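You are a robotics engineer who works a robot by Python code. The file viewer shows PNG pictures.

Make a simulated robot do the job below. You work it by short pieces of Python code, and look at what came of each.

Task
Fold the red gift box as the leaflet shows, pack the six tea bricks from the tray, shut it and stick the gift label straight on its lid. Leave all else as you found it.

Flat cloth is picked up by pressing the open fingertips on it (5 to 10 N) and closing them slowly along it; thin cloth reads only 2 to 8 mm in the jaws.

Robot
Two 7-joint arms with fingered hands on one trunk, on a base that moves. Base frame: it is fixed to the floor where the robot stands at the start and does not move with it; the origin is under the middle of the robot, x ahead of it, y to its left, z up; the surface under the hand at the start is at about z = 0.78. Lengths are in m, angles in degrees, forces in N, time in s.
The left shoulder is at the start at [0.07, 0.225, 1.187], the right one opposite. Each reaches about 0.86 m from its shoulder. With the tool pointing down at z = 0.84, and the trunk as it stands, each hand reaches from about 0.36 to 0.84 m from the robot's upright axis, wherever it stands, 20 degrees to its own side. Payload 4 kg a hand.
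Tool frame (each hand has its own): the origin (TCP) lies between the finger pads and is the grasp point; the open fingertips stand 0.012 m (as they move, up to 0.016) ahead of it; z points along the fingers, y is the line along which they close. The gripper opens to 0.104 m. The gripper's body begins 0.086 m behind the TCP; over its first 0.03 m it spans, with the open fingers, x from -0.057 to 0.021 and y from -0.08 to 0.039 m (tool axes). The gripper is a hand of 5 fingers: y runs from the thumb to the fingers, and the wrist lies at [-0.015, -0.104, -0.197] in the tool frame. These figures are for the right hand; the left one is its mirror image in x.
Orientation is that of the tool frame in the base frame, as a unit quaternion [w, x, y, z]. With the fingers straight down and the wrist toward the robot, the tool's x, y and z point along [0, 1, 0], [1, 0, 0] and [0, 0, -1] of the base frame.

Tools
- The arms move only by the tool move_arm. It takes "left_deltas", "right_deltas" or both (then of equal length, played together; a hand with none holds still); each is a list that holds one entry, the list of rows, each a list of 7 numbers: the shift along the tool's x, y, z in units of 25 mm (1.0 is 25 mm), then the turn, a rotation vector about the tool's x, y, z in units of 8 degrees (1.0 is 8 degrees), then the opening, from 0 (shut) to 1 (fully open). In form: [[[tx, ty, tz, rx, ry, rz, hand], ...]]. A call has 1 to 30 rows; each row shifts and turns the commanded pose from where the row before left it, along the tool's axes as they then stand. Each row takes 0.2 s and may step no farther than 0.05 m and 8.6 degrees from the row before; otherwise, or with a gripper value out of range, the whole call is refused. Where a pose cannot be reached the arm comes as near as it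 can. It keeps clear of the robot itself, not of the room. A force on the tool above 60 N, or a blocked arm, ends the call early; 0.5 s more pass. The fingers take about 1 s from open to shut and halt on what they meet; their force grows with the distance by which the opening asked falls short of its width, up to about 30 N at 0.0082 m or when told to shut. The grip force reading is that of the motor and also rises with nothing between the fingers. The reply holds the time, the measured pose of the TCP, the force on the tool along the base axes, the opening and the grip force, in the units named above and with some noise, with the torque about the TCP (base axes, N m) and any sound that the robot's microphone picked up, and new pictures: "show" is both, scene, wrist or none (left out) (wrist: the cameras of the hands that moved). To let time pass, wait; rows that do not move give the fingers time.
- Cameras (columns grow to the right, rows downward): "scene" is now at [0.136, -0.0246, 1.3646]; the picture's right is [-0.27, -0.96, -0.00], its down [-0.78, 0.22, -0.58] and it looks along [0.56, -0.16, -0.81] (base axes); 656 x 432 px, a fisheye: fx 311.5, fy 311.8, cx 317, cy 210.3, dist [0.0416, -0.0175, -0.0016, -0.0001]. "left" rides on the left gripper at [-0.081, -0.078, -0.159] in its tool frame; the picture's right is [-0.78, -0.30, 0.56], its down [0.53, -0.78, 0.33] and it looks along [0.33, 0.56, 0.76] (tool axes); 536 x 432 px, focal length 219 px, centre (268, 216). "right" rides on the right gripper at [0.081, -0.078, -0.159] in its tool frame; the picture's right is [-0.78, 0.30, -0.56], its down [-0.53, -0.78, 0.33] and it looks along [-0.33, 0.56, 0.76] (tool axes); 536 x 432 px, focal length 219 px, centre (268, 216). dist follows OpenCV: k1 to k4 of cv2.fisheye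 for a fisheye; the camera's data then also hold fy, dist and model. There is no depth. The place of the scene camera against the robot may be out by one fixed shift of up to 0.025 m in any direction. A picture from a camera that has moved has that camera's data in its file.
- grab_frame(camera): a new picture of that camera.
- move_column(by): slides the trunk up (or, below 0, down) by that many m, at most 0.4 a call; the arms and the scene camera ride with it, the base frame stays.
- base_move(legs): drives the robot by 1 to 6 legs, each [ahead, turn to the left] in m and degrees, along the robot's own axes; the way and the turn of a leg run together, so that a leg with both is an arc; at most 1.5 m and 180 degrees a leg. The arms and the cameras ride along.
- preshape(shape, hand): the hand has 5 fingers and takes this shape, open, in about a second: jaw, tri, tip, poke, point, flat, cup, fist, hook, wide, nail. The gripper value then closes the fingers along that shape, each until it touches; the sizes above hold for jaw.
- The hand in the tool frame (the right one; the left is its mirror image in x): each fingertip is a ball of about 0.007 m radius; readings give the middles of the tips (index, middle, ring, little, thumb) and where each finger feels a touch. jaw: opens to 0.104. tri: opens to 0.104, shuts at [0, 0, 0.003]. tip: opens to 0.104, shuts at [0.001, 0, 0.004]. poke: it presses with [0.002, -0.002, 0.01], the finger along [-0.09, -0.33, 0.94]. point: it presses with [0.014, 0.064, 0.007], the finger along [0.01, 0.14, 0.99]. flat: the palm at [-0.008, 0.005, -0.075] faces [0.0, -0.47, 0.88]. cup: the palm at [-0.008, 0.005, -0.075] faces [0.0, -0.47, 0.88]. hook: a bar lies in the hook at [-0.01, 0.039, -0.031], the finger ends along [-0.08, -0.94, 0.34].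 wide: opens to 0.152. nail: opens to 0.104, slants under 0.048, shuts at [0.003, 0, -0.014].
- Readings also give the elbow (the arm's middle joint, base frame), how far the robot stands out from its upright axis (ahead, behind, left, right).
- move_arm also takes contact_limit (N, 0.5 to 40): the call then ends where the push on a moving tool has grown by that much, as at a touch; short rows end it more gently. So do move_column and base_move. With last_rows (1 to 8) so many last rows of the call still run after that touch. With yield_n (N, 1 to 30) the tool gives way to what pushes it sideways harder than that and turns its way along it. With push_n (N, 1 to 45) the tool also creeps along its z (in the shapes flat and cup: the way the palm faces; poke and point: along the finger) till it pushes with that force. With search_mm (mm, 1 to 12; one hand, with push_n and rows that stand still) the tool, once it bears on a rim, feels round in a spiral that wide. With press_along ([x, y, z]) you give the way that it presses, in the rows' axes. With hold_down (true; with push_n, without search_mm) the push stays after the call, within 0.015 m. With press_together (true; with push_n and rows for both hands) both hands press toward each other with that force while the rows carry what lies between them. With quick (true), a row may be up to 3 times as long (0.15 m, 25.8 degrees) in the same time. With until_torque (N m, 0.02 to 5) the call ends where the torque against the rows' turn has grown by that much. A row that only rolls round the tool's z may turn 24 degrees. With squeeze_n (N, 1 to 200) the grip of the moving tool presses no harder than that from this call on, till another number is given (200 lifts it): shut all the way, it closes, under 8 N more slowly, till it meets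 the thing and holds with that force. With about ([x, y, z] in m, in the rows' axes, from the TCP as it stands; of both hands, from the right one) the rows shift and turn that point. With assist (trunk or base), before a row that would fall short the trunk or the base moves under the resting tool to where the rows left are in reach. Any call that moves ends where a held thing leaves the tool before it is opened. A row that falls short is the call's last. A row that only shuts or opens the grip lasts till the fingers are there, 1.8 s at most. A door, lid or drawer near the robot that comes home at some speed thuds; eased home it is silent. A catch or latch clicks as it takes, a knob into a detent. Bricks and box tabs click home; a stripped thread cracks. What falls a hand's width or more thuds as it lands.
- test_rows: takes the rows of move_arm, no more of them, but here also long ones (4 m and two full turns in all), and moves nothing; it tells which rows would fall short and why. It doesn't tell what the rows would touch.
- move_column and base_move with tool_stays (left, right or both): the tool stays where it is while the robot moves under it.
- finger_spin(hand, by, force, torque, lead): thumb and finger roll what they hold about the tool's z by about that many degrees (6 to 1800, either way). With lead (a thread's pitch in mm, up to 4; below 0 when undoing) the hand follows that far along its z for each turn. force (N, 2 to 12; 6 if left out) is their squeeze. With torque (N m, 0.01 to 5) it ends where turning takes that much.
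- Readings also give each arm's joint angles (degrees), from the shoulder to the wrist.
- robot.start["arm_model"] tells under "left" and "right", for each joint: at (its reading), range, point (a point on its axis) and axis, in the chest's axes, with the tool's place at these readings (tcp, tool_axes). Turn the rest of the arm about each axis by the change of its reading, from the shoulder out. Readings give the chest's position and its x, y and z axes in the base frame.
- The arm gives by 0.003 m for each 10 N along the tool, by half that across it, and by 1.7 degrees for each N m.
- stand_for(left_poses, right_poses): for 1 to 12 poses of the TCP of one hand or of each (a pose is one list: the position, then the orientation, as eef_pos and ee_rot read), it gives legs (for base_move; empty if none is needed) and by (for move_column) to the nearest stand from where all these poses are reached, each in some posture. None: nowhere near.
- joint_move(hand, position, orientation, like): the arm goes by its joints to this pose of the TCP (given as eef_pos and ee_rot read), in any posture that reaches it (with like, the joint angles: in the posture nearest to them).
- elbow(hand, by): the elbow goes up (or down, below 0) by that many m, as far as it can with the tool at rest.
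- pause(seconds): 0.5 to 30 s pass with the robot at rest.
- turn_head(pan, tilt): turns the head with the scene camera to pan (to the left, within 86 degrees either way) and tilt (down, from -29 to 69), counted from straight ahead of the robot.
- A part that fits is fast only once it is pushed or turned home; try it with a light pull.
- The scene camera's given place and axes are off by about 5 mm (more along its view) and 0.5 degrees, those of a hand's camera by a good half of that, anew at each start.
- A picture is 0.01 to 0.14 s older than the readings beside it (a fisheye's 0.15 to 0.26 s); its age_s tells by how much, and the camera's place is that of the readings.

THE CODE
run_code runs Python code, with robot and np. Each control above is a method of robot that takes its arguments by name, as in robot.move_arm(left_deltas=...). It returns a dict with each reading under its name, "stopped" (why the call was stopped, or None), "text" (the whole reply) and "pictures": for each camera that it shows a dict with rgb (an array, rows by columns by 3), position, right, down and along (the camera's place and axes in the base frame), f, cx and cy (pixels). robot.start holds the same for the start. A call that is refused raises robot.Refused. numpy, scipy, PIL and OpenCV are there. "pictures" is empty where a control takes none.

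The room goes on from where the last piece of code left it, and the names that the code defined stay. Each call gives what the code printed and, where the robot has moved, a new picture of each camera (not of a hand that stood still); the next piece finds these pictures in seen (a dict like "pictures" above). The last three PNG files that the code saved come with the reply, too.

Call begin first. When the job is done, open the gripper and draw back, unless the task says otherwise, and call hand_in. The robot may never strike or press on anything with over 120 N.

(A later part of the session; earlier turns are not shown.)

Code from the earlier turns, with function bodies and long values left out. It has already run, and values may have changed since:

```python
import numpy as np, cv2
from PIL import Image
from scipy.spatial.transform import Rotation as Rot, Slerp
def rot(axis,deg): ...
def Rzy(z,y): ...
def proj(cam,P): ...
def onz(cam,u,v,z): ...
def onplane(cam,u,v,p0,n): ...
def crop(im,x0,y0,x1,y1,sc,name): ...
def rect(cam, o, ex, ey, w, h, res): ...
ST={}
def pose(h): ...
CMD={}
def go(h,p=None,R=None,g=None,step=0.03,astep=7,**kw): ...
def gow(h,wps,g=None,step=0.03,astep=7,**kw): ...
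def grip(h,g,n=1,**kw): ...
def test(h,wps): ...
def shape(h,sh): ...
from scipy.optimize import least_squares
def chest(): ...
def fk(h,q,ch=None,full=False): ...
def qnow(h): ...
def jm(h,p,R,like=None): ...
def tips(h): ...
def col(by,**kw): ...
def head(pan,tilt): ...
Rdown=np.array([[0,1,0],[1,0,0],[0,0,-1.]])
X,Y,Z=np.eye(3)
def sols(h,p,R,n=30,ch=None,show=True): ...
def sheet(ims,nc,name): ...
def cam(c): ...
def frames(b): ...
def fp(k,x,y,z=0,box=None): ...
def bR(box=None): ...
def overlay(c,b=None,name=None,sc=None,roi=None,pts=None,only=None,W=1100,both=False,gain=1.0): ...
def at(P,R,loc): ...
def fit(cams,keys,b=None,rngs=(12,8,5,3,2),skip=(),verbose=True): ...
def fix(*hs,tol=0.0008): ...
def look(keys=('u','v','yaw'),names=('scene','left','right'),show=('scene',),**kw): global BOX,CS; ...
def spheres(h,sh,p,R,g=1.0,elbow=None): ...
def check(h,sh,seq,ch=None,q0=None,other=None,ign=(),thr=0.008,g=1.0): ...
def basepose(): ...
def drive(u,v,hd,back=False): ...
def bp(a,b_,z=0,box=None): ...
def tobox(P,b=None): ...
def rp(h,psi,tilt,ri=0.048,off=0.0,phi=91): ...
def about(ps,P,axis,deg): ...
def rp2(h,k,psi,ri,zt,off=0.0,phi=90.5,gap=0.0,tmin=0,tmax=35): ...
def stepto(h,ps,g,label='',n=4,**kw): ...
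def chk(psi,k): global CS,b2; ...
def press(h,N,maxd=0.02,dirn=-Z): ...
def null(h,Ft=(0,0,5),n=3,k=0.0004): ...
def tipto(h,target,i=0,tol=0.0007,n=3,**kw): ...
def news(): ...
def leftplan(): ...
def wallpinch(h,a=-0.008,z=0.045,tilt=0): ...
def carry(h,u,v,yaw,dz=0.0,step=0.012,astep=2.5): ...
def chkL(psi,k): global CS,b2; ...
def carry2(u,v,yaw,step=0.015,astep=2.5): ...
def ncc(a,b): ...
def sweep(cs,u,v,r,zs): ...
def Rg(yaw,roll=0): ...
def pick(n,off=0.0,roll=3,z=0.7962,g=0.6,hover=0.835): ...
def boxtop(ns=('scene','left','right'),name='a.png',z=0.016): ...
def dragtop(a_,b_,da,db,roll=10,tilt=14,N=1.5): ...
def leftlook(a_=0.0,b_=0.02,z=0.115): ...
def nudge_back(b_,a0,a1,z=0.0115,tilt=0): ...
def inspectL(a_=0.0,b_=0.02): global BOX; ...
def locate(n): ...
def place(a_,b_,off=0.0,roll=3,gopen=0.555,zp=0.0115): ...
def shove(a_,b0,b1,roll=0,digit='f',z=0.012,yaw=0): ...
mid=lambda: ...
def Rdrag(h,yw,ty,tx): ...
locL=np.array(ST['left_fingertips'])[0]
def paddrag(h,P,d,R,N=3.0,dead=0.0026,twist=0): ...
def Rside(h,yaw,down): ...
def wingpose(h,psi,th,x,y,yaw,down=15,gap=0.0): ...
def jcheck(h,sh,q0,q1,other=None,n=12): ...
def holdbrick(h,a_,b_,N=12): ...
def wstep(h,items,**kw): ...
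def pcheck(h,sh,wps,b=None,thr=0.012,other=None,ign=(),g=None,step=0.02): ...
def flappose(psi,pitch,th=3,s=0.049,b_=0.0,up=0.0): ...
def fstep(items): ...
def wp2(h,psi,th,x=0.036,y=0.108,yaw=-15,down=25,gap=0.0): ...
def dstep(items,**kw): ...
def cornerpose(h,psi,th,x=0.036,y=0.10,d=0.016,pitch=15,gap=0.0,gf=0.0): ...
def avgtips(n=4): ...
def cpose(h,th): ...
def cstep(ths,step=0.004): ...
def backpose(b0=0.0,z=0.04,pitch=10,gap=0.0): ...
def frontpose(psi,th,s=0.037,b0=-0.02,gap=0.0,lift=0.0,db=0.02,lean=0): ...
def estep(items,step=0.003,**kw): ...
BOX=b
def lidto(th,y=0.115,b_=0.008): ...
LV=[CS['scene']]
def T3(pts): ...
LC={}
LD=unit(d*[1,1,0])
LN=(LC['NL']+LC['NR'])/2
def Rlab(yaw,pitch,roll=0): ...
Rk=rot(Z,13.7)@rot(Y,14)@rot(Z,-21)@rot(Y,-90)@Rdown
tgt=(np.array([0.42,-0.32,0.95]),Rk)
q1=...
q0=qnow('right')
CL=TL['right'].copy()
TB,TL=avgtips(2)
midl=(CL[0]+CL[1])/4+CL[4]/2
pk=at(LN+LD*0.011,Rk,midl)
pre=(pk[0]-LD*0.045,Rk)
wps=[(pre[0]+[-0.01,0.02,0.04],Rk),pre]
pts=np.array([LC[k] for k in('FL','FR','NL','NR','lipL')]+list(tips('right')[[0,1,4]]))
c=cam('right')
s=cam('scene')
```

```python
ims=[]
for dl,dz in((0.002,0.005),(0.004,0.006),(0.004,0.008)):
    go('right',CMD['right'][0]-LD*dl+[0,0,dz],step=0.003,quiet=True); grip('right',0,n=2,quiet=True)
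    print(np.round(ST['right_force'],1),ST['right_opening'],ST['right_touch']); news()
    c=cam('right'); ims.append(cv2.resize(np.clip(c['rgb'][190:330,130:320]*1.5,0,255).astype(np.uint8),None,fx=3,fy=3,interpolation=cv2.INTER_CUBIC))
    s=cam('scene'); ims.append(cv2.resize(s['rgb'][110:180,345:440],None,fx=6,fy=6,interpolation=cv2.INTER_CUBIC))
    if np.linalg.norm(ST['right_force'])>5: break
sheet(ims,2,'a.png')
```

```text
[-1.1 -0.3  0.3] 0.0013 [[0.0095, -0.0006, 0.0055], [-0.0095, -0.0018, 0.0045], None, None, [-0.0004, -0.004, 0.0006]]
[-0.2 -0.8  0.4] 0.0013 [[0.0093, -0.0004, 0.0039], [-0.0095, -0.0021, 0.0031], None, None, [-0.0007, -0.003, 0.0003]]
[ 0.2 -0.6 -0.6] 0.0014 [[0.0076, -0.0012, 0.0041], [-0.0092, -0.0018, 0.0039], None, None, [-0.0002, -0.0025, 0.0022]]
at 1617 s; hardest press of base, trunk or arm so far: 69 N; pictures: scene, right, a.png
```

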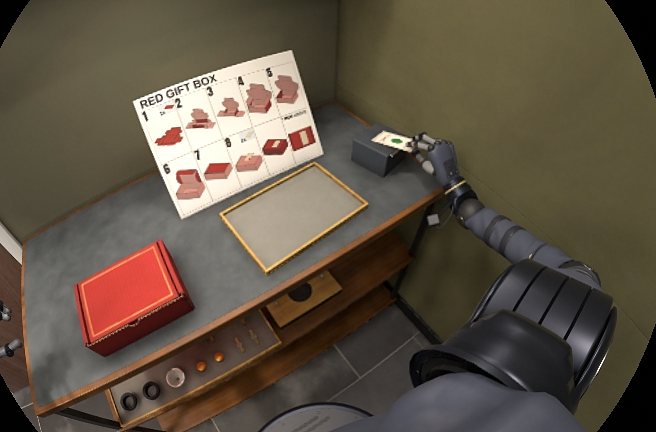

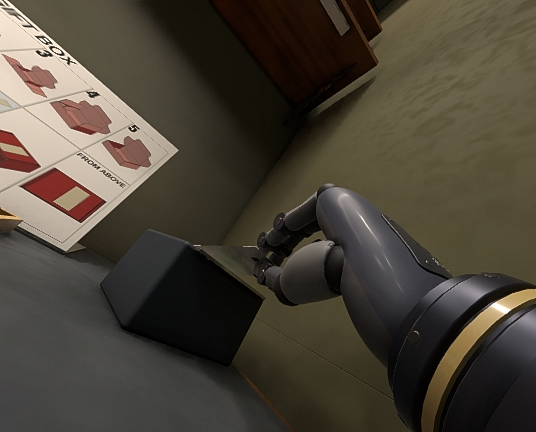

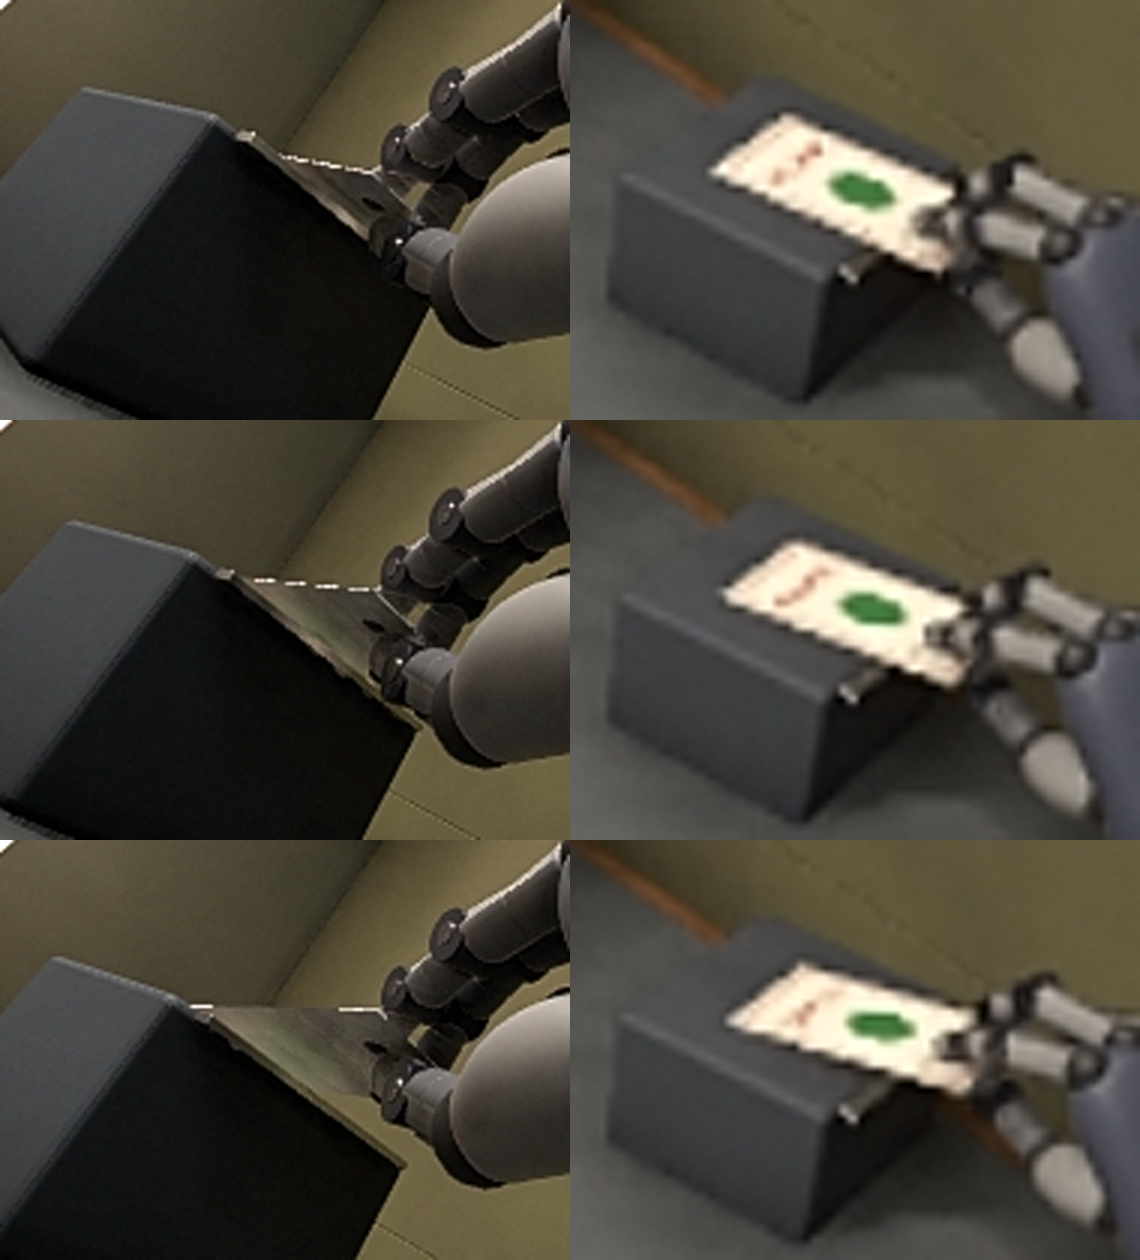

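```python
ims=[]
for dl,dz in((0.002,0.012),(0.002,0.015),(0.0,0.02)):
    go('right',CMD['right'][0]-LD*dl+[0,0,dz],step=0.004,quiet=True); grip('right',0,n=2,quiet=True)
    print(np.round(ST['right_force'],1),ST['right_opening'],ST['right_touch']); news()
    c=cam('right'); ims.append(cv2.resize(np.clip(c['rgb'][190:330,130:320]*1.5,0,255).astype(np.uint8),None,fx=3,fy=3,interpolation=cv2.INTER_CUBIC))
    s=cam('scene'); ims.append(cv2.resize(s['rgb'][100:170,355:450],None,fx=6,fy=6,interpolation=cv2.INTER_CUBIC))
sheet(ims,2,'a.png')
```

```text
[-0.   0.5 -0.3] 0.0014 [[0.008, -0.0027, 0.0034], [-0.0098, -0.0021, 0.0028], None, None, [-0.0012, -0.0023, 0.0011]]
[-0.6  0.6 -0.1] 0.0021 [[0.0083, -0.0015, 0.0028], [-0.0098, -0.0021, 0.0022], None, None, [-0.0011, -0.0023, 0.0017]]
[ 0.4  0.7 -0.1] 0.0021 [[0.0082, -0.0015, 0.0026], [-0.0103, -0.0014, 0.0026], None, None, [-0.0008, -0.0018, 0.0025]]
at 1622 s; hardest press of base, trunk or arm so far: 69 N; pictures: scene, right, a.png
```

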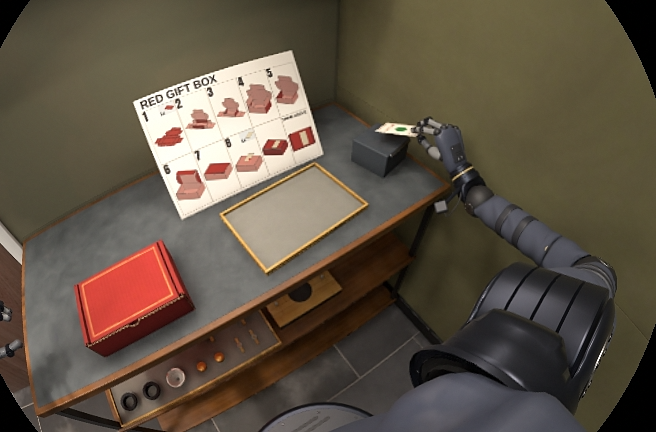

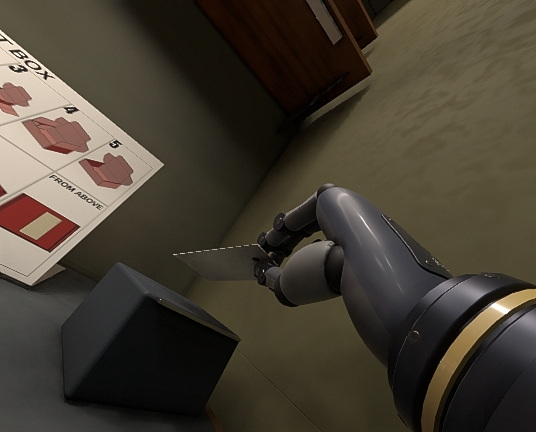

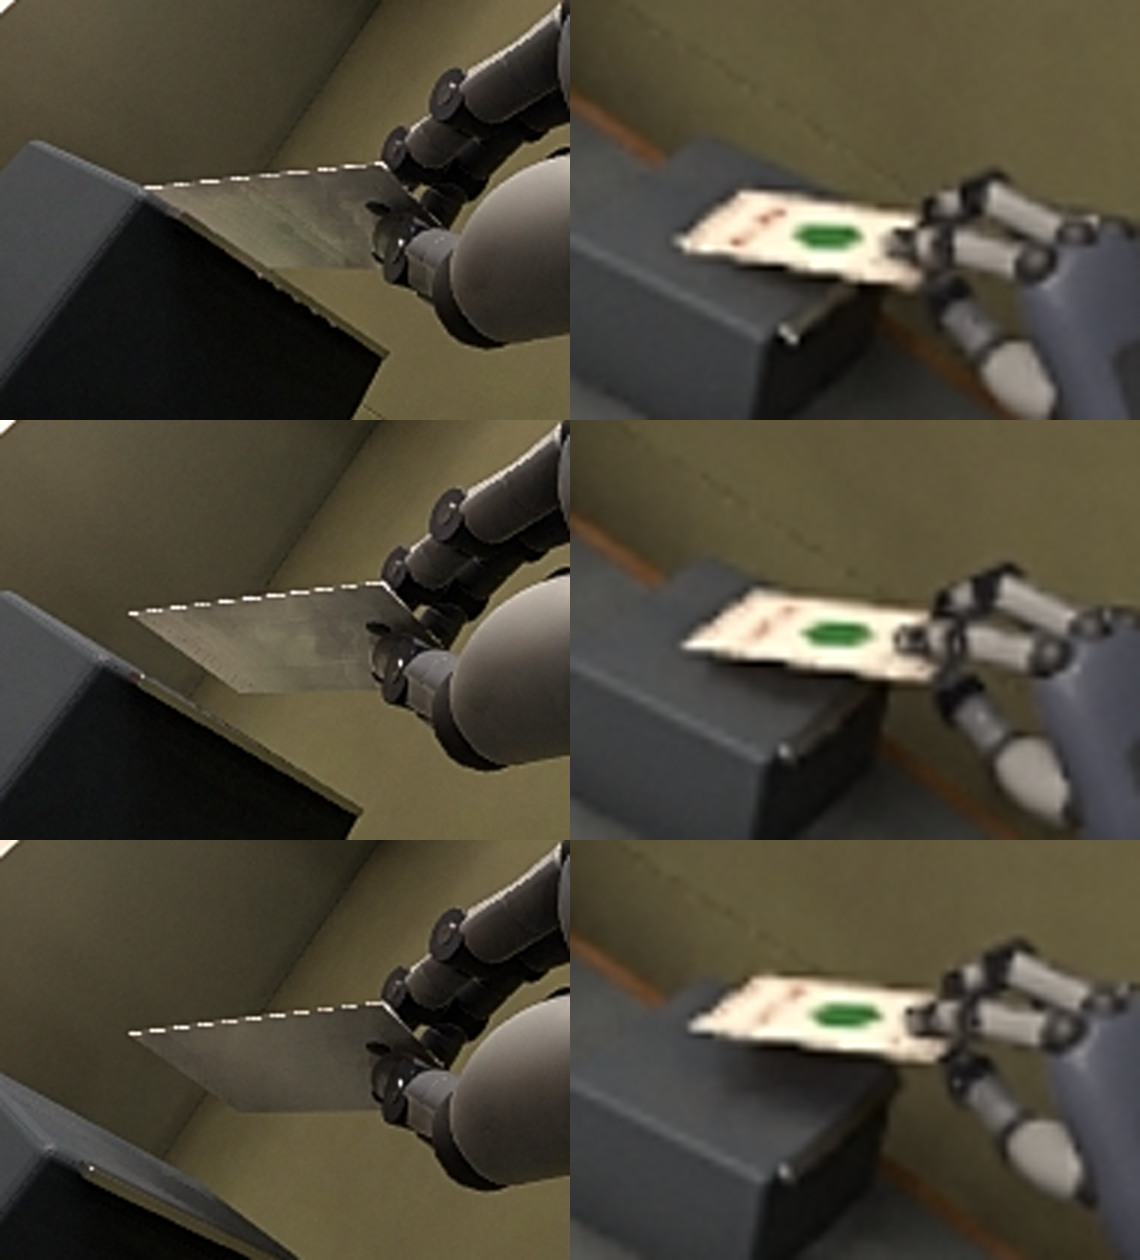

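```python
c=cam('right'); s=cam('scene')
crop(np.clip(c['rgb']*1.6,0,255).astype(np.uint8),160,225,300,305,8,'a.png'); crop(s,365,110,435,150,15,'b.png')
HP=pose('right'); LCAM=(c,s)
cp,cR=chest()
Rp_=rot(Y,15)@rot(Z,-21)@rot(Y,-90)@Rdown; pp=np.array([0.472,0.272,0.888])
for dv in(0,0.15,0.3):
  for dz in(0,0.1):
    s_=sols('right',pp,Rp_,n=16,ch=(cp+[0,dv,dz],cR),show=False); print(dv,dz,[(round(m),np.round(q).astype(int).tolist(),np.round(el,2).tolist()) for m,q,el in s_[:2]])
```

```text
0 0 [(13, [18, -10, -73, 81, 82, 89, -102], [0.17, 0.03, 0.82]), (10, [11, -13, -64, 81, -108, -81, 80], [0.13, 0.05, 0.82])]
0 0.1 [(11, [25, -12, -87, 60, -85, -102, 96], [0.2, 0.04, 0.94]), (10, [28, -12, -91, 60, -80, -105, 96], [0.21, 0.04, 0.94])]
0.15 0 [(34, [11, 13, -64, 106, -97, -81, 78], [0.13, 0.05, 0.81]), (34, [6, 11, -59, 106, -100, -76, 79], [0.11, 0.06, 0.8])]
0.15 0.1 [(32, [4, 9, -59, 87, -107, -80, 97], [0.1, 0.07, 0.9]), (31, [8, 10, -64, 87, -103, -84, 96], [0.11, 0.06, 0.9])]
0.3 0 [(25, [13, 41, -65, 119, -84, -86, 90], [0.13, 0.05, 0.87]), (25, [3, 36, -52, 119, -90, -76, 89], [0.09, 0.07, 0.85])]
0.3 0.1 [(44, [-7, 25, -42, 100, 73, 69, -72], [0.04, 0.13, 0.92]), (38, [-14, 15, -28, 100, 60, 57, -66], [-0.0, 0.18, 0.91])]
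at 1622 s; hardest press of base, trunk or arm so far: 69 N; pictures: a.png, b.png
```

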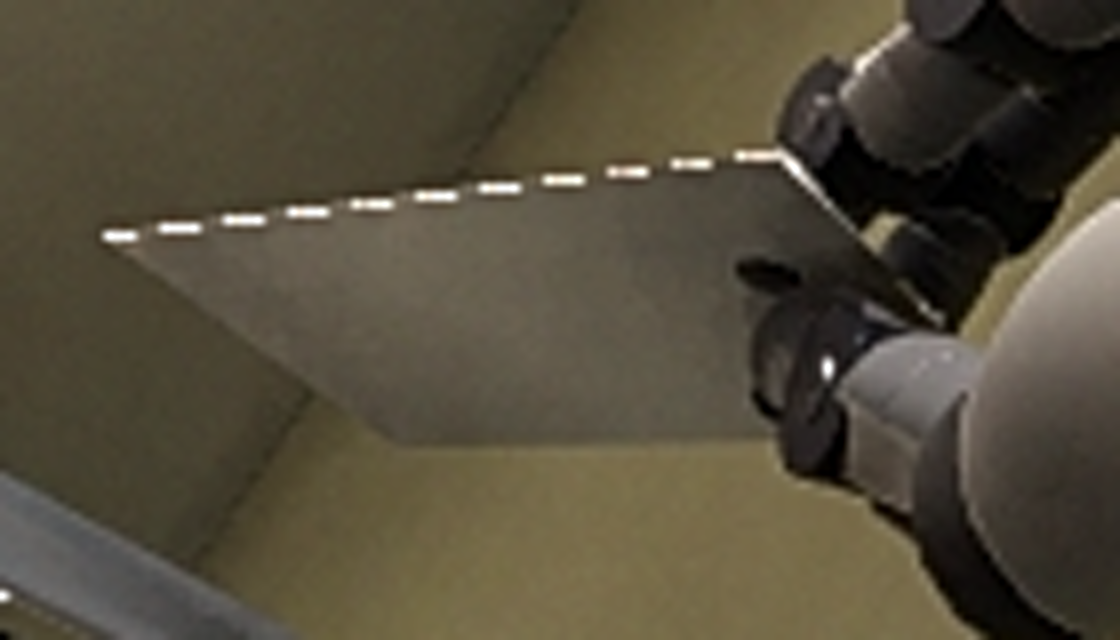

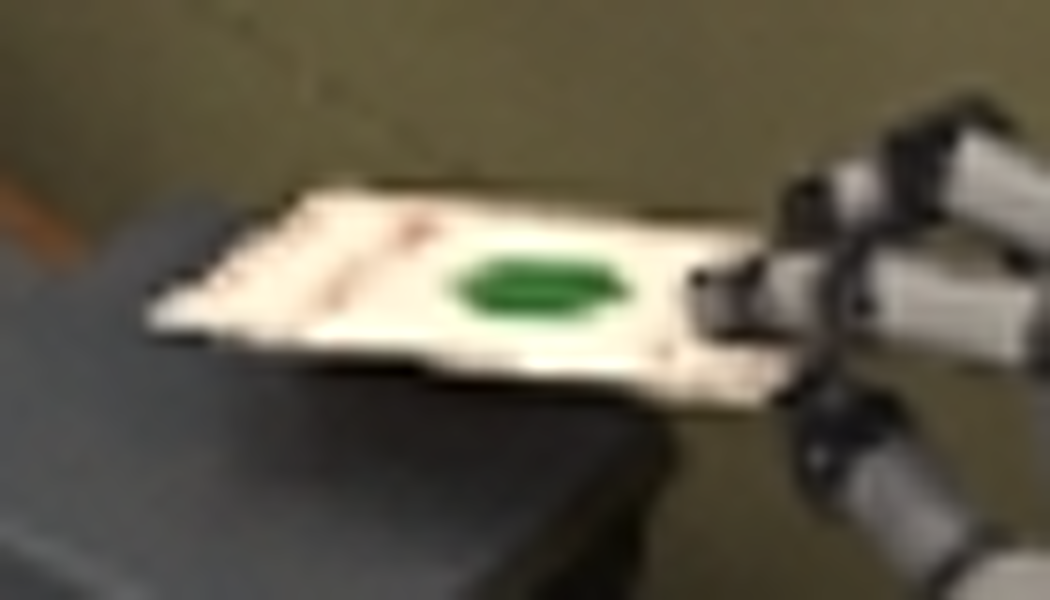

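```python
LPTS=np.array([[0.0575,0.03,0],[0.0575,-0.03,0],[-0.0575,0.03,0],[-0.0575,-0.03,0]])  # FL FR NL NR
def labfit(obs,P0,R0,lines=()):
    def f(x):
        R=R0@Rot.from_rotvec(x[3:]).as_matrix(); P=P0+x[:3]+LPTS@R.T; out=[]
        for c_,i,u_,v_,w in obs: out+=list((proj(c_,P[i])[0]-[u_,v_])*w)
        for c_,i,j,u_,v_ in lines:
            a_,b_=proj(c_,P[[i,j]]); n=np.array([b_[1]-a_[1],a_[0]-b_[0]]); out.append((np.array([u_,v_])-a_)@n/np.linalg.norm(n))
        return np.array(out)
    s_=least_squares(f,np.zeros(6)); print('res',np.round(s_.fun,1)); return P0+s_.x[:3],R0@Rot.from_rotvec(s_.x[3:]).as_matrix()
k8=lambda x,y:(160+(x+0.5)/8-0.5,225+(y+0.5)/8-0.5); k15=lambda x,y:(365+(x+0.5)/15-0.5,110+(y+0.5)/15-0.5)
R0=rot(Z,13.7)@rot(Y,20); P0=HP[0]+R0@[0.05,0,0]
PLb,RLb=labfit([(c,0,*k8(100,237),1),(c,1,*k8(400,445),1),(c,2,*k8(782,152),1),(s,0,*k15(145,322),0.5),(s,1,*k15(315,188),0.5)],P0,R0,[(c,1,3,*k8(770,438)),(c,2,3,*k8(940,320))])
print(PLb,Rot.from_matrix(RLb).as_euler('ZYX',degrees=True)); LT=(HP[1].T@(PLb-HP[0]),HP[1].T@RLb); print(LT)
print('pinch in label frame',RLb.T@(HP[0]+HP[1]@midl-PLb))
wps=[(np.array([0.47,-0.30,0.95]),Rk),(np.array([0.47,-0.12,0.95]),rot(Z,-8)@Rk)]
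pcheck('right','tri',wps,thr=0.04); gow('right',wps,step=0.02,astep=4,quiet=True); news(); col(0.10); print(qnow('right'))
head(75,45)
```

```text
res [ 0.1  0.1 -0.5 -0.1 -0.1  0.   0.9 -0.5  1.  -0.5  0.  -0.1]
[ 0.5265 -0.4198  0.9055] [14.6382 18.1643  1.2217]
(array([ 0.0174, -0.0076,  0.0443]), array([[ 0.3717,  0.9283,  0.0108],
       [-0.0735,  0.0178,  0.9971],
       [ 0.9255, -0.3714,  0.0748]]))
pinch in label frame [-0.0451 -0.0012  0.0035]
right ik 0mm margin 13 [-21  -2   9 131  39   6 -44] 
t=1627.4 | L p=[0.4559 0.4831 1.0682] F=[-1.1 -0.3 -0.3] op=0.0400 err=[0. 0. 0.] 0.0deg | R p=[ 0.4712 -0.1191  1.0486] F=[-0.8  0.9 -0.2] op=0.0013 err=[0. 0. 0.] 0.0deg
   > right_touch: [[0.0081, -0.0023, 0.0028], [-0.0088, -0.002, 0.0017], -, -, [-0.0002, -0.0025, 0.0014]]
[-21.   -1.6   9.5 130.7  38.3   5.  -43.2]
at 1630 s; hardest press of base, trunk or arm so far: 69 N; pictures: scene, right, left
```

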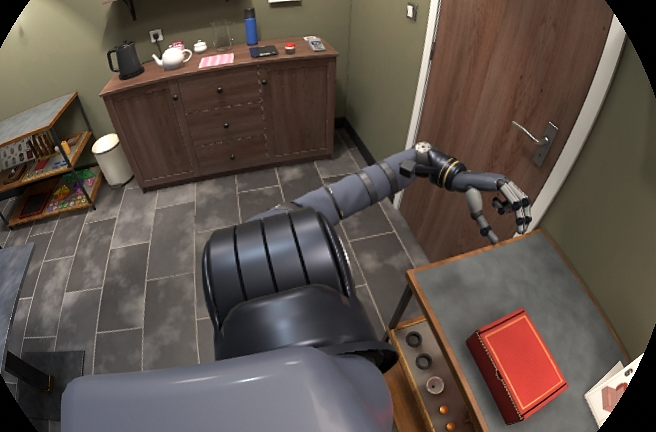

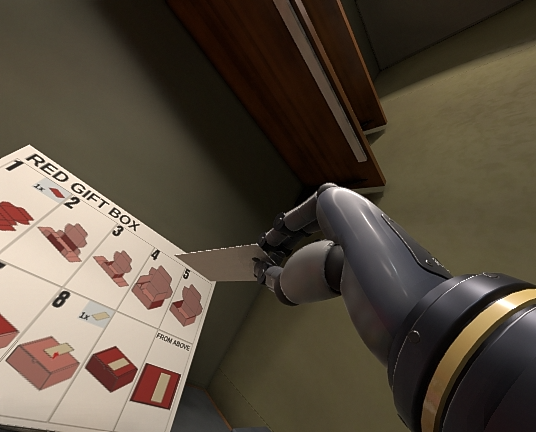

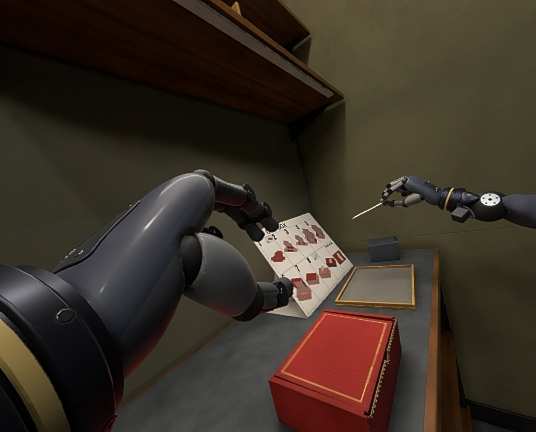

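```python
s=cam('scene'); print(onz(s,85,352,0),onz(s,235,178,0),ST['stands out'],ST['right_elbow'])
head(-15,55)
go('right',CMD['right'][0]+[0,0,-0.04],quiet=True)
u0,v0,h0=basepose(); print(u0,v0,h0)
drive(u0,v0+0.30,0)
print(qnow('right'),ST['right_touch'])
look(('u','v','yaw'),names=('scene',),show=('scene',),rngs=(12,8,4,2))
```

```text
[-1.0284  0.9344 -0.    ] [-0.0411  2.0905  0.    ] [0.518, 0.27, 0.571, 0.34] [-0.0368 -0.0391  0.9123]
-0.010767599022425028 0.1826209155909921 -0.1999999999999993
t=1642.1 | L p=[0.4561 0.782  1.0692] F=[ 0.9 -0.5  0.5] op=0.0400 err=[0. 0. 0.] 0.0deg | R p=[0.4718 0.1781 1.0104] F=[-0.2  0.6  0.7] op=0.0015 err=[0. 0. 0.] 0.0deg
   > right_touch: [[0.0088, -0.0016, 0.0027], [-0.0092, -0.0021, 0.002], -, -, [-0.0002, -0.0021, 0.0022]]
(np.float64(-0.00536514124629274), np.float64(0.48004731564649683), 0.0) [0.519, 0.27, 0.571, 0.34]
[-23.5   2.9   6.  124.4  39.1  15.2 -42.4] [[0.0088, -0.0016, 0.0027], [-0.0092, -0.0021, 0.002], None, None, [-0.0002, -0.0021, 0.0022]]
fit {'u': 0.5151, 'v': 0.294, 'yaw': -0.5} n 436 med px 0.40
roi (267, 148, 417, 272) sc 7.333
at 1642 s; hardest press of base, trunk or arm so far: 69 N; pictures: scene, right, left, a.png
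```

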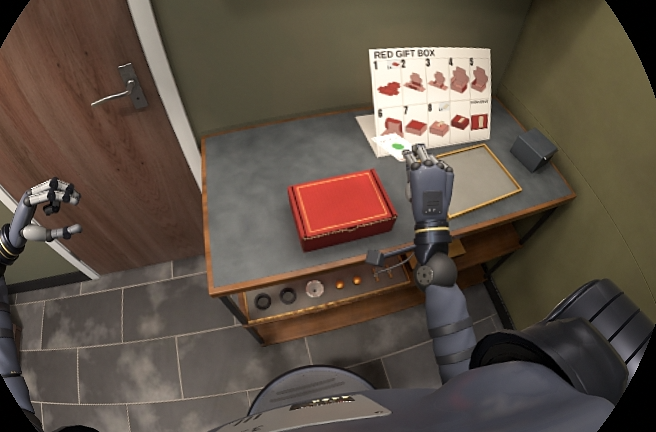

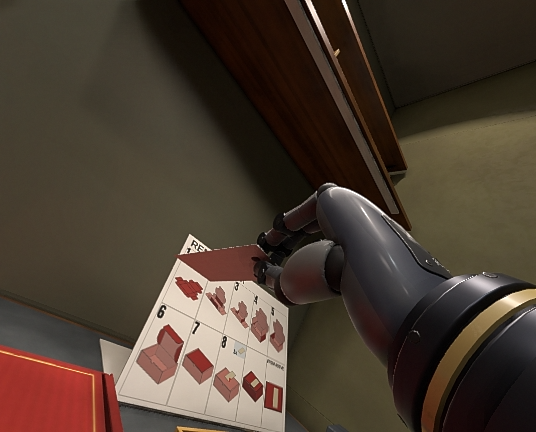

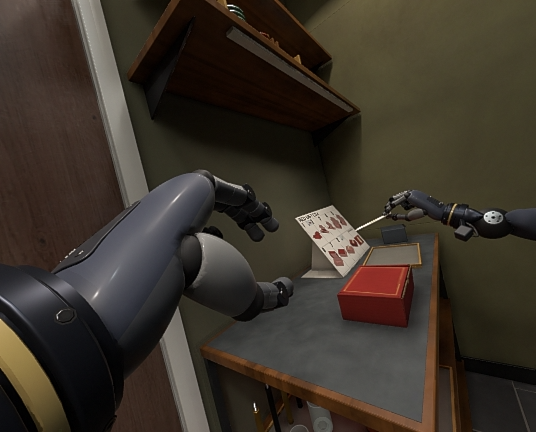

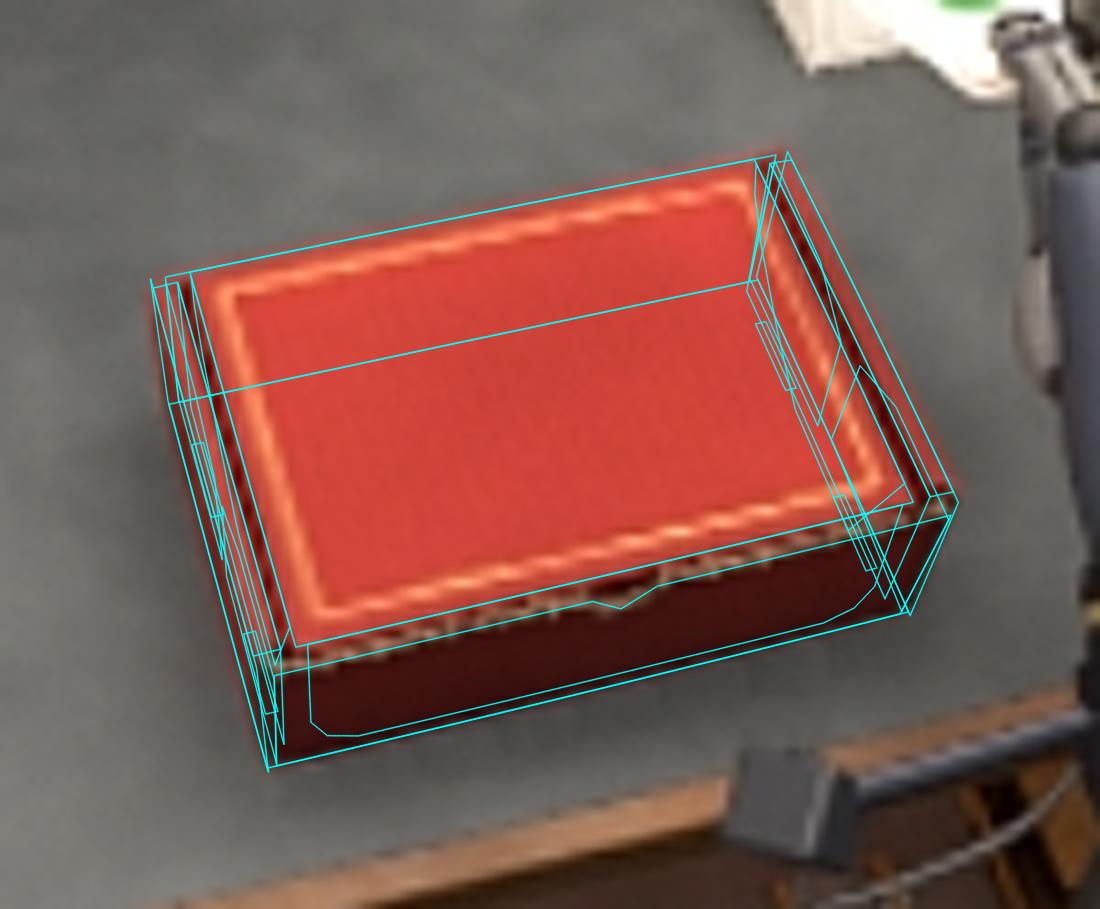

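```python
shape('left','point')
def labpose(alpha,h=0.0,da=0.0,db=0.0,dyaw=0.0):
    R=bR()@rot(Z,dyaw)@rot(Y,alpha); far=bp(0.0575+da,-0.021+db,0.0705+h); Pc=far-R@[0.0575,0,0]
    Rt=R@LT[1].T; return (Pc-Rt@LT[0],Rt)
for al in(17,20,23):
    print(al); o=check('right','tri',[(labpose(al),BOX,g_) for g_ in(0.02,0.12)],thr=0.012)
SRp=o[0][0]
for yw,tx in((-8,10),(10,10),(-8,0)):
    ps=at(bp(0.042,-0.021,0.0825),Rdrag('left',yw,-5,tx),locL); print(yw,tx); check('left','point',[(ps,BOX)],other=SRp,thr=0.02)
lk=(bp(0.03,0.07,0.135),bR()@Rzy(-Z,-Y))
pcheck('left','point',[(bp(0.0,0.25,0.2),lk[1]),lk],other=SRp,thr=0.03)
pcheck('right','tri',[labpose(20,0.05),labpose(20,0.004)],thr=0.02); test('right',[labpose(20,0.05),labpose(20,0.0)])
```

```text
t=1643.7 | L p=[0.4556 0.7822 1.069 ] F=[ 0.3 -0.2 -0.2] op=0.0000 err=[-0.6  0.2 -0.2] 0.2deg
   > right_touch: [[0.0083, -0.0025, 0.003], [-0.0088, -0.0023, 0.0025], -, -, [-0.0007, -0.0022, 0.0017]]
17
0 ik 0mm [-20  -6  -8  97  27  45 -45] | front/thumb2:11
1 ik 0mm [-20  -6  -8  97  27  45 -45] | front/thumb2:7 lid/thumb2:10 flap/thumb2:10 front/thumb1:10 lid/thumb3:10
20
0 ik 0mm [-21  -7  -8 101  28  40 -47] | 
1 ik 0mm [-21  -7  -8 101  28  40 -47] | 
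23
0 ik 0mm [-22  -9  -7 104  29  34 -50] | 
1 ik 0mm [-22  -9  -7 104  29  34 -50] | 
-8 10
0 ik 0mm [ 46  -3 -46  63  60 -61 -49] | lid/index3:6
10 10
0 ik 0mm [ 59 -10 -48  34  80 -67 -80] | lid/index3:6
-8 0
0 ik 0mm [ 51  -5 -50  61  54 -67 -40] | lid/index3:7
left ik 0mm margin 24 [ 59   1 -56  65  71 -74 -42] OTHER/index3@23:28
right ik 0mm margin 13 [-21  -7  -8 102  28  39 -48] 
every row is in reach
right fingertips at the last pose, as now bent (base frame): [[0.535, 0.152, 0.893], [0.525, 0.138, 0.895], [0.462, 0.165, 0.907], [0.45, 0.159, 0.909], [0.527, 0.146, 0.884]]
at 1644 s; hardest press of base, trunk or arm so far: 69 N; pictures: scene, left
```

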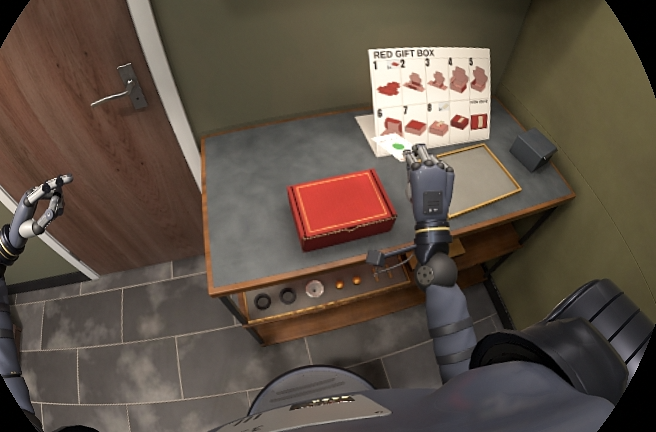

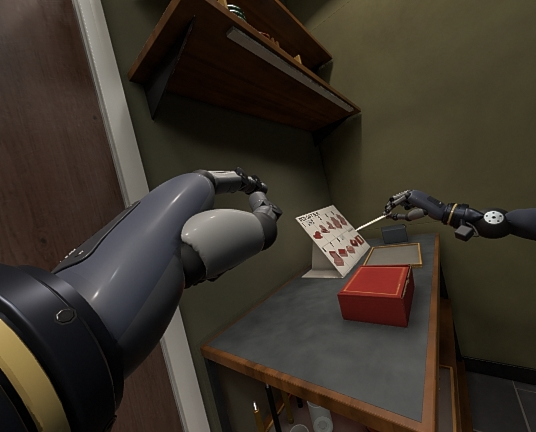

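```python
lk=(bp(0.085,0.035,0.125),bR()@rot(Z,28)@Rzy(-Z,-Y))
gow('right',[labpose(15,0.06),labpose(15,0.012)],step=0.015,astep=4,quiet=True); fix('right'); news()
SRn=spheres('right','tri',*pose('right'),0.02,ST['right_elbow'])
wl=[(bp(0.03,0.28,0.2),lk[1]),lk]
if pcheck('left','point',wl,other=SRn,thr=0.03):
    gow('left',wl,quiet=True); grip('left',1.0,n=2,quiet=True)
CS={n:cam(n) for n in('scene','left','right')}
BOX=fit(list(CS.values()),['u','v','yaw'],rngs=(4,3,2))
def labnow():
    p,R=pose('right'); return p+R@LT[0],R@LT[1]
P_,R_=labnow(); C4=P_+LPTS@R_.T; print(tobox(C4))
overlay(CS['left'],name='a.png',only=['lid','strip','front'],pts=C4,gain=1.3)
overlay(CS['right'],name='b.png',only=['lid','strip','front'],pts=C4,gain=1.3)
```

```text
t=1647.2 | R p=[0.4731 0.2732 0.898 ] F=[-0.8  0.3 -0.4] op=0.0018 err=[ 1.5 -0.6  1.7] 0.1deg
   > right_touch: [[0.0078, -0.0025, 0.003], [-0.0095, -0.0025, 0.0016], -, -, [0.0005, -0.0023, 0.0025]]
left ik 0mm margin 17 [ 61  -6 -57  55  55 -62 -15] 
fit {'u': 0.5149, 'v': 0.295, 'yaw': 0.2} n 725 med px 0.64
[[ 0.057   0.007   0.0846]
 [ 0.0565 -0.053   0.0847]
 [-0.0542  0.0079  0.1142]
 [-0.0546 -0.0521  0.1143]]
roi (289, 81, 536, 426) sc 3.188
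roi (0, 182, 334, 432) sc 3.293
at 1652 s; hardest press of base, trunk or arm so far: 69 N; pictures: scene, right, left, a.png, b.png
```

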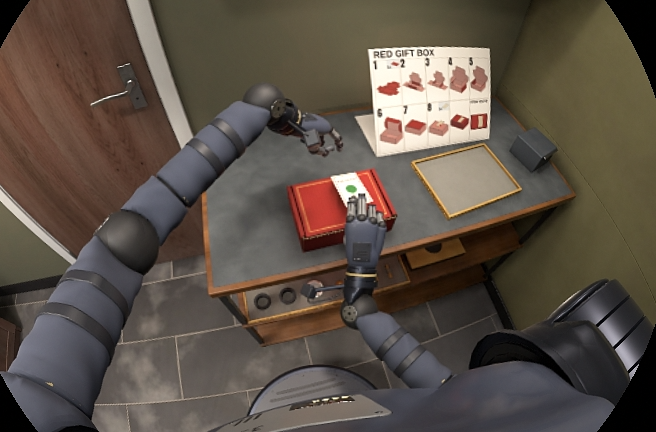

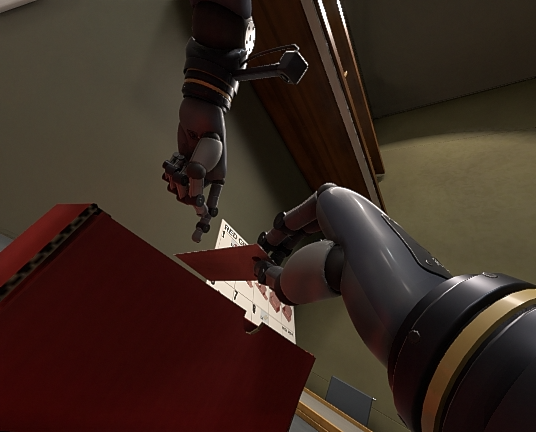

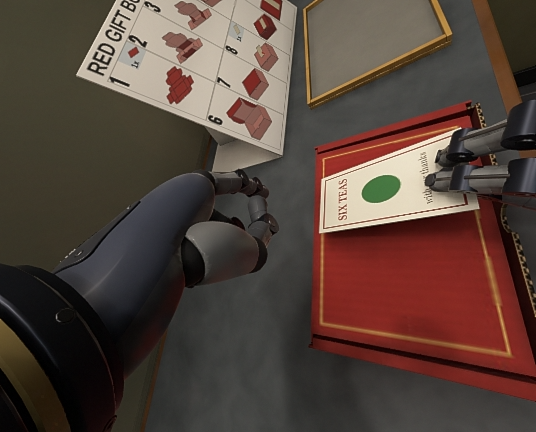

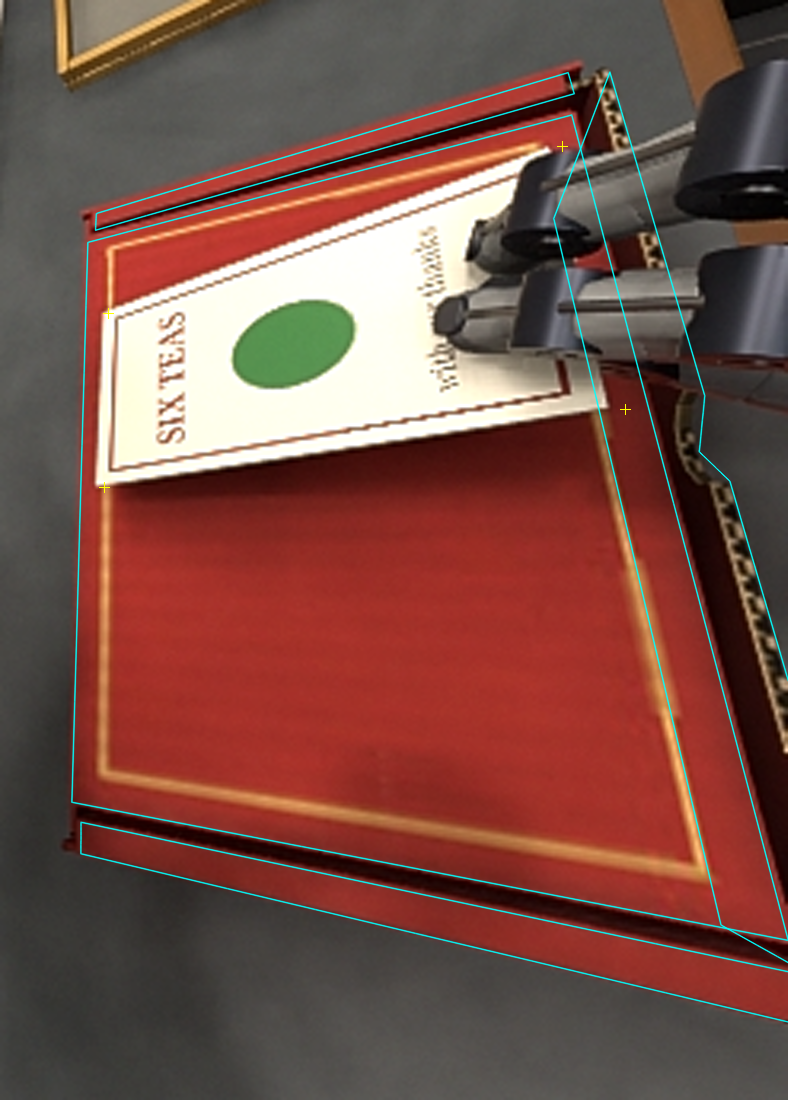

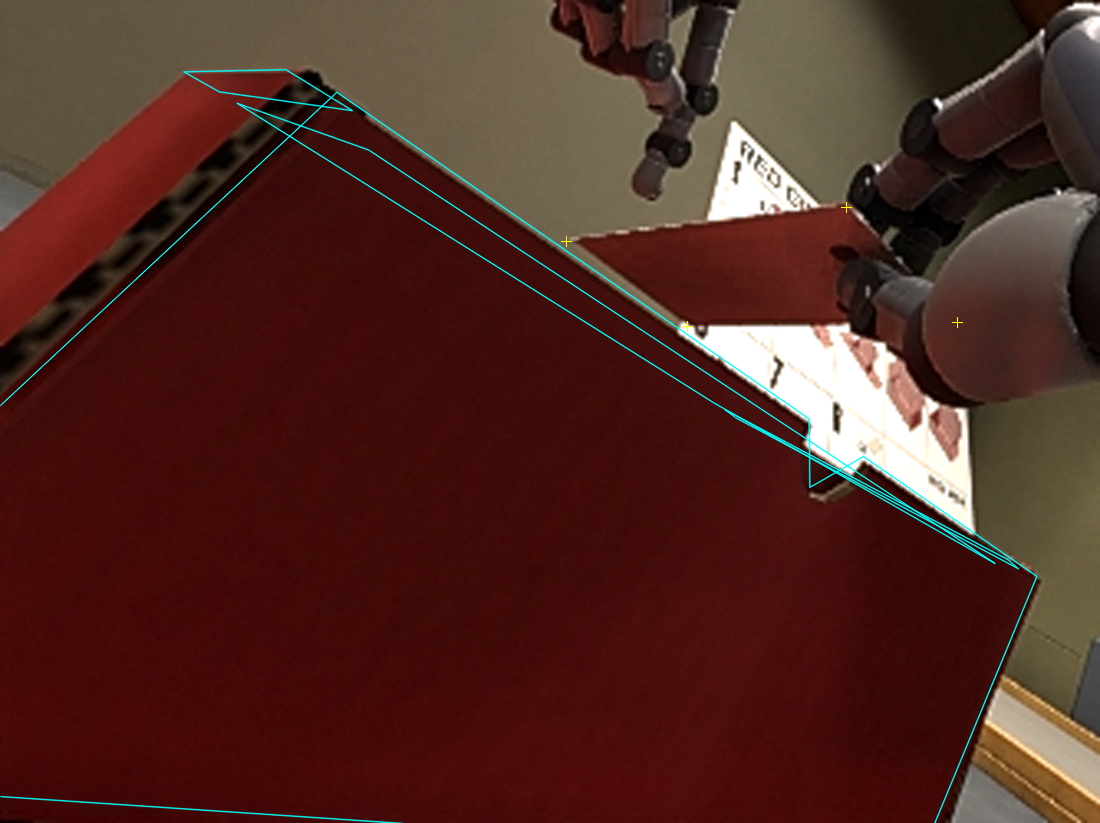

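```python
cL=CS['left']; kk=lambda x,y:(289+(x+0.5)/3.188-0.5,81+(y+0.5)/3.188-0.5)
def lidplane(): 
    F=frames(BOX)['lid']; return fp('lid',0.07,0,-0.0025),F[:3,2]
G=np.array([onplane(cL,*kk(*p),*lidplane()) for p in((110,247),(103,773),(703,872),(542,146))]); Gb=tobox(G); print(Gb,Gb.mean(0))
print('border yaw',np.degrees(np.arctan2(*(Gb[1]-Gb[2])[[1,0]])),np.degrees(np.arctan2(*(Gb[0]-Gb[3])[[1,0]])),np.degrees(np.arctan2(*(Gb[1]-Gb[0])[[1,0]]))-90,np.degrees(np.arctan2(*(Gb[2]-Gb[3])[[1,0]]))-90)
P_,R_=labnow()
Pn,Rn=labfit([(cL,0,*kk(96,485),1),(cL,1,*kk(102,313),1),(cL,2,*kk(608,407),1),(cL,3,*kk(549,148),0.5)],P_,R_)
print(tobox(Pn+LPTS@Rn.T),Rot.from_matrix(bR().T@Rn).as_euler('ZYX',degrees=True))
kr=lambda x,y:(0+(x+0.5)/3.293-0.5,182+(y+0.5)/3.293-0.5); cR_=CS['right']
Pn,Rn=labfit([(cL,0,*kk(96,485),1),(cL,1,*kk(102,313),1),(cL,2,*kk(608,407),1),(cL,3,*kk(549,148),0.5),(cR_,0,*kr(571,240),1),(cR_,1,*kr(686,325),1),(cR_,2,*kr(846,205),1)],P_,R_)
print(tobox(Pn+LPTS@Rn.T),Rot.from_matrix(bR().T@Rn).as_euler('ZYX',degrees=True))
cc=dict(cL); cc['rgb']=np.clip(cL['rgb']*1.2,0,255).astype(np.uint8)
Image.fromarray(rect(cc,bp(0.09,0.12,0.069),-(bR()@Y),-(bR()@X),0.24,0.18,0.00025)).save('a.png')
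```

```text
[[ 0.0619 -0.0897  0.0703]
 [ 0.0616  0.0873  0.0703]
 [-0.0584  0.0873  0.068 ]
 [-0.0602 -0.0868  0.0679]] [ 0.0012 -0.0005  0.0691]
border yaw 0.0014798923926902204 -1.3606664331042486 0.11778750875535593 -0.6171981753211639
res [-0.  0.  0. -0. -0. -0. -0.  0.]
[[ 0.0594  0.0063  0.0854]
 [ 0.0587 -0.0537  0.0849]
 [-0.0519  0.0072  0.1144]
 [-0.0526 -0.0528  0.1139]] [-0.4932 14.6249  0.5353]
res [-0.1 -0.2  0.2 -0.2  0.3 -0.6  0.2 -0.2 -1.  -0.5  0.3  0.2 -0.9 -0. ]
[[ 0.0593  0.0061  0.0859]
 [ 0.0585 -0.0539  0.0849]
 [-0.0519  0.0071  0.1151]
 [-0.0527 -0.0529  0.1141]] [-0.5145 14.7142  0.9701]
at 1652 s; hardest press of base, trunk or arm so far: 69 N; pictures: a.png
```

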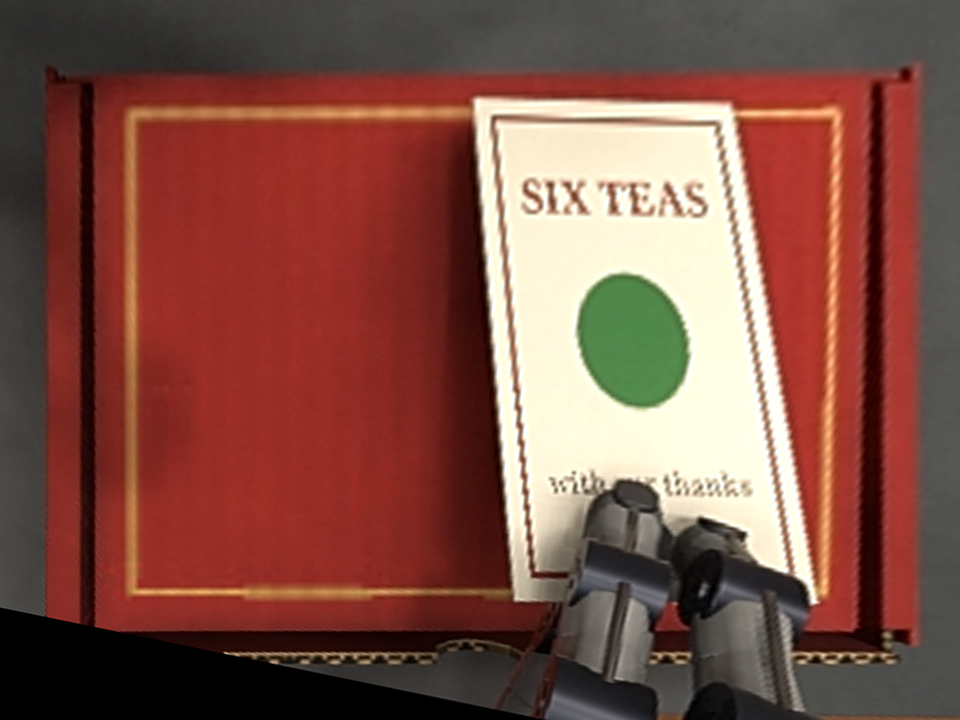

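```python
far=bp(0.059,-0.0237,0.085); p,R=about(CMD['right'],far,Z,0.2)
go('right',p+bR()@[-0.0005,0.0022,-0.006],R,step=0.003,quiet=True); go('right',CMD['right'][0]+[0,0,-0.008],step=0.002,quiet=True); grip('right',0,n=3); news()
def topview(name='a.png'):
    global cL
    cL=cam('left'); cc=dict(cL); cc['rgb']=np.clip(cL['rgb']*1.2,0,255).astype(np.uint8)
    im=rect(cc,bp(0.09,0.12,0.0705),-(bR()@Y),-(bR()@X),0.24,0.18,0.00025).copy()
    f=lambda a_,b_:(int(round((0.12-b_)/0.00025)),int(round((0.09-a_)/0.00025)))
    cv2.rectangle(im,f(0.0585,0.0085),f(-0.0565,-0.0515),(0,255,255),1); Image.fromarray(im).save(name)
topview(); c=cam('right'); crop(np.clip(c['rgb']*1.5,0,255).astype(np.uint8),140,215,320,345,6,'b.png')
P_,R_=labnow(); print(tobox(P_+LPTS@R_.T))
```

```text
t=1655.1 | R p=[0.4693 0.2766 0.8826] F=[ 0.7 -0.4 -0.8] op=0.0018 err=[-1.8  0.9  0.3] 0.4deg
   > right_touch: [[0.0078, -0.0021, 0.0035], [-0.0089, -0.0023, 0.0026], -, -, [-0.001, -0.0021, 0.0018]]
[[ 0.0552  0.0106  0.0697]
 [ 0.0547 -0.0494  0.0696]
 [-0.0557  0.0114  0.1002]
 [-0.0561 -0.0486  0.1001]]
at 1655 s; hardest press of base, trunk or arm so far: 69 N; pictures: scene, right, a.png, b.png
```

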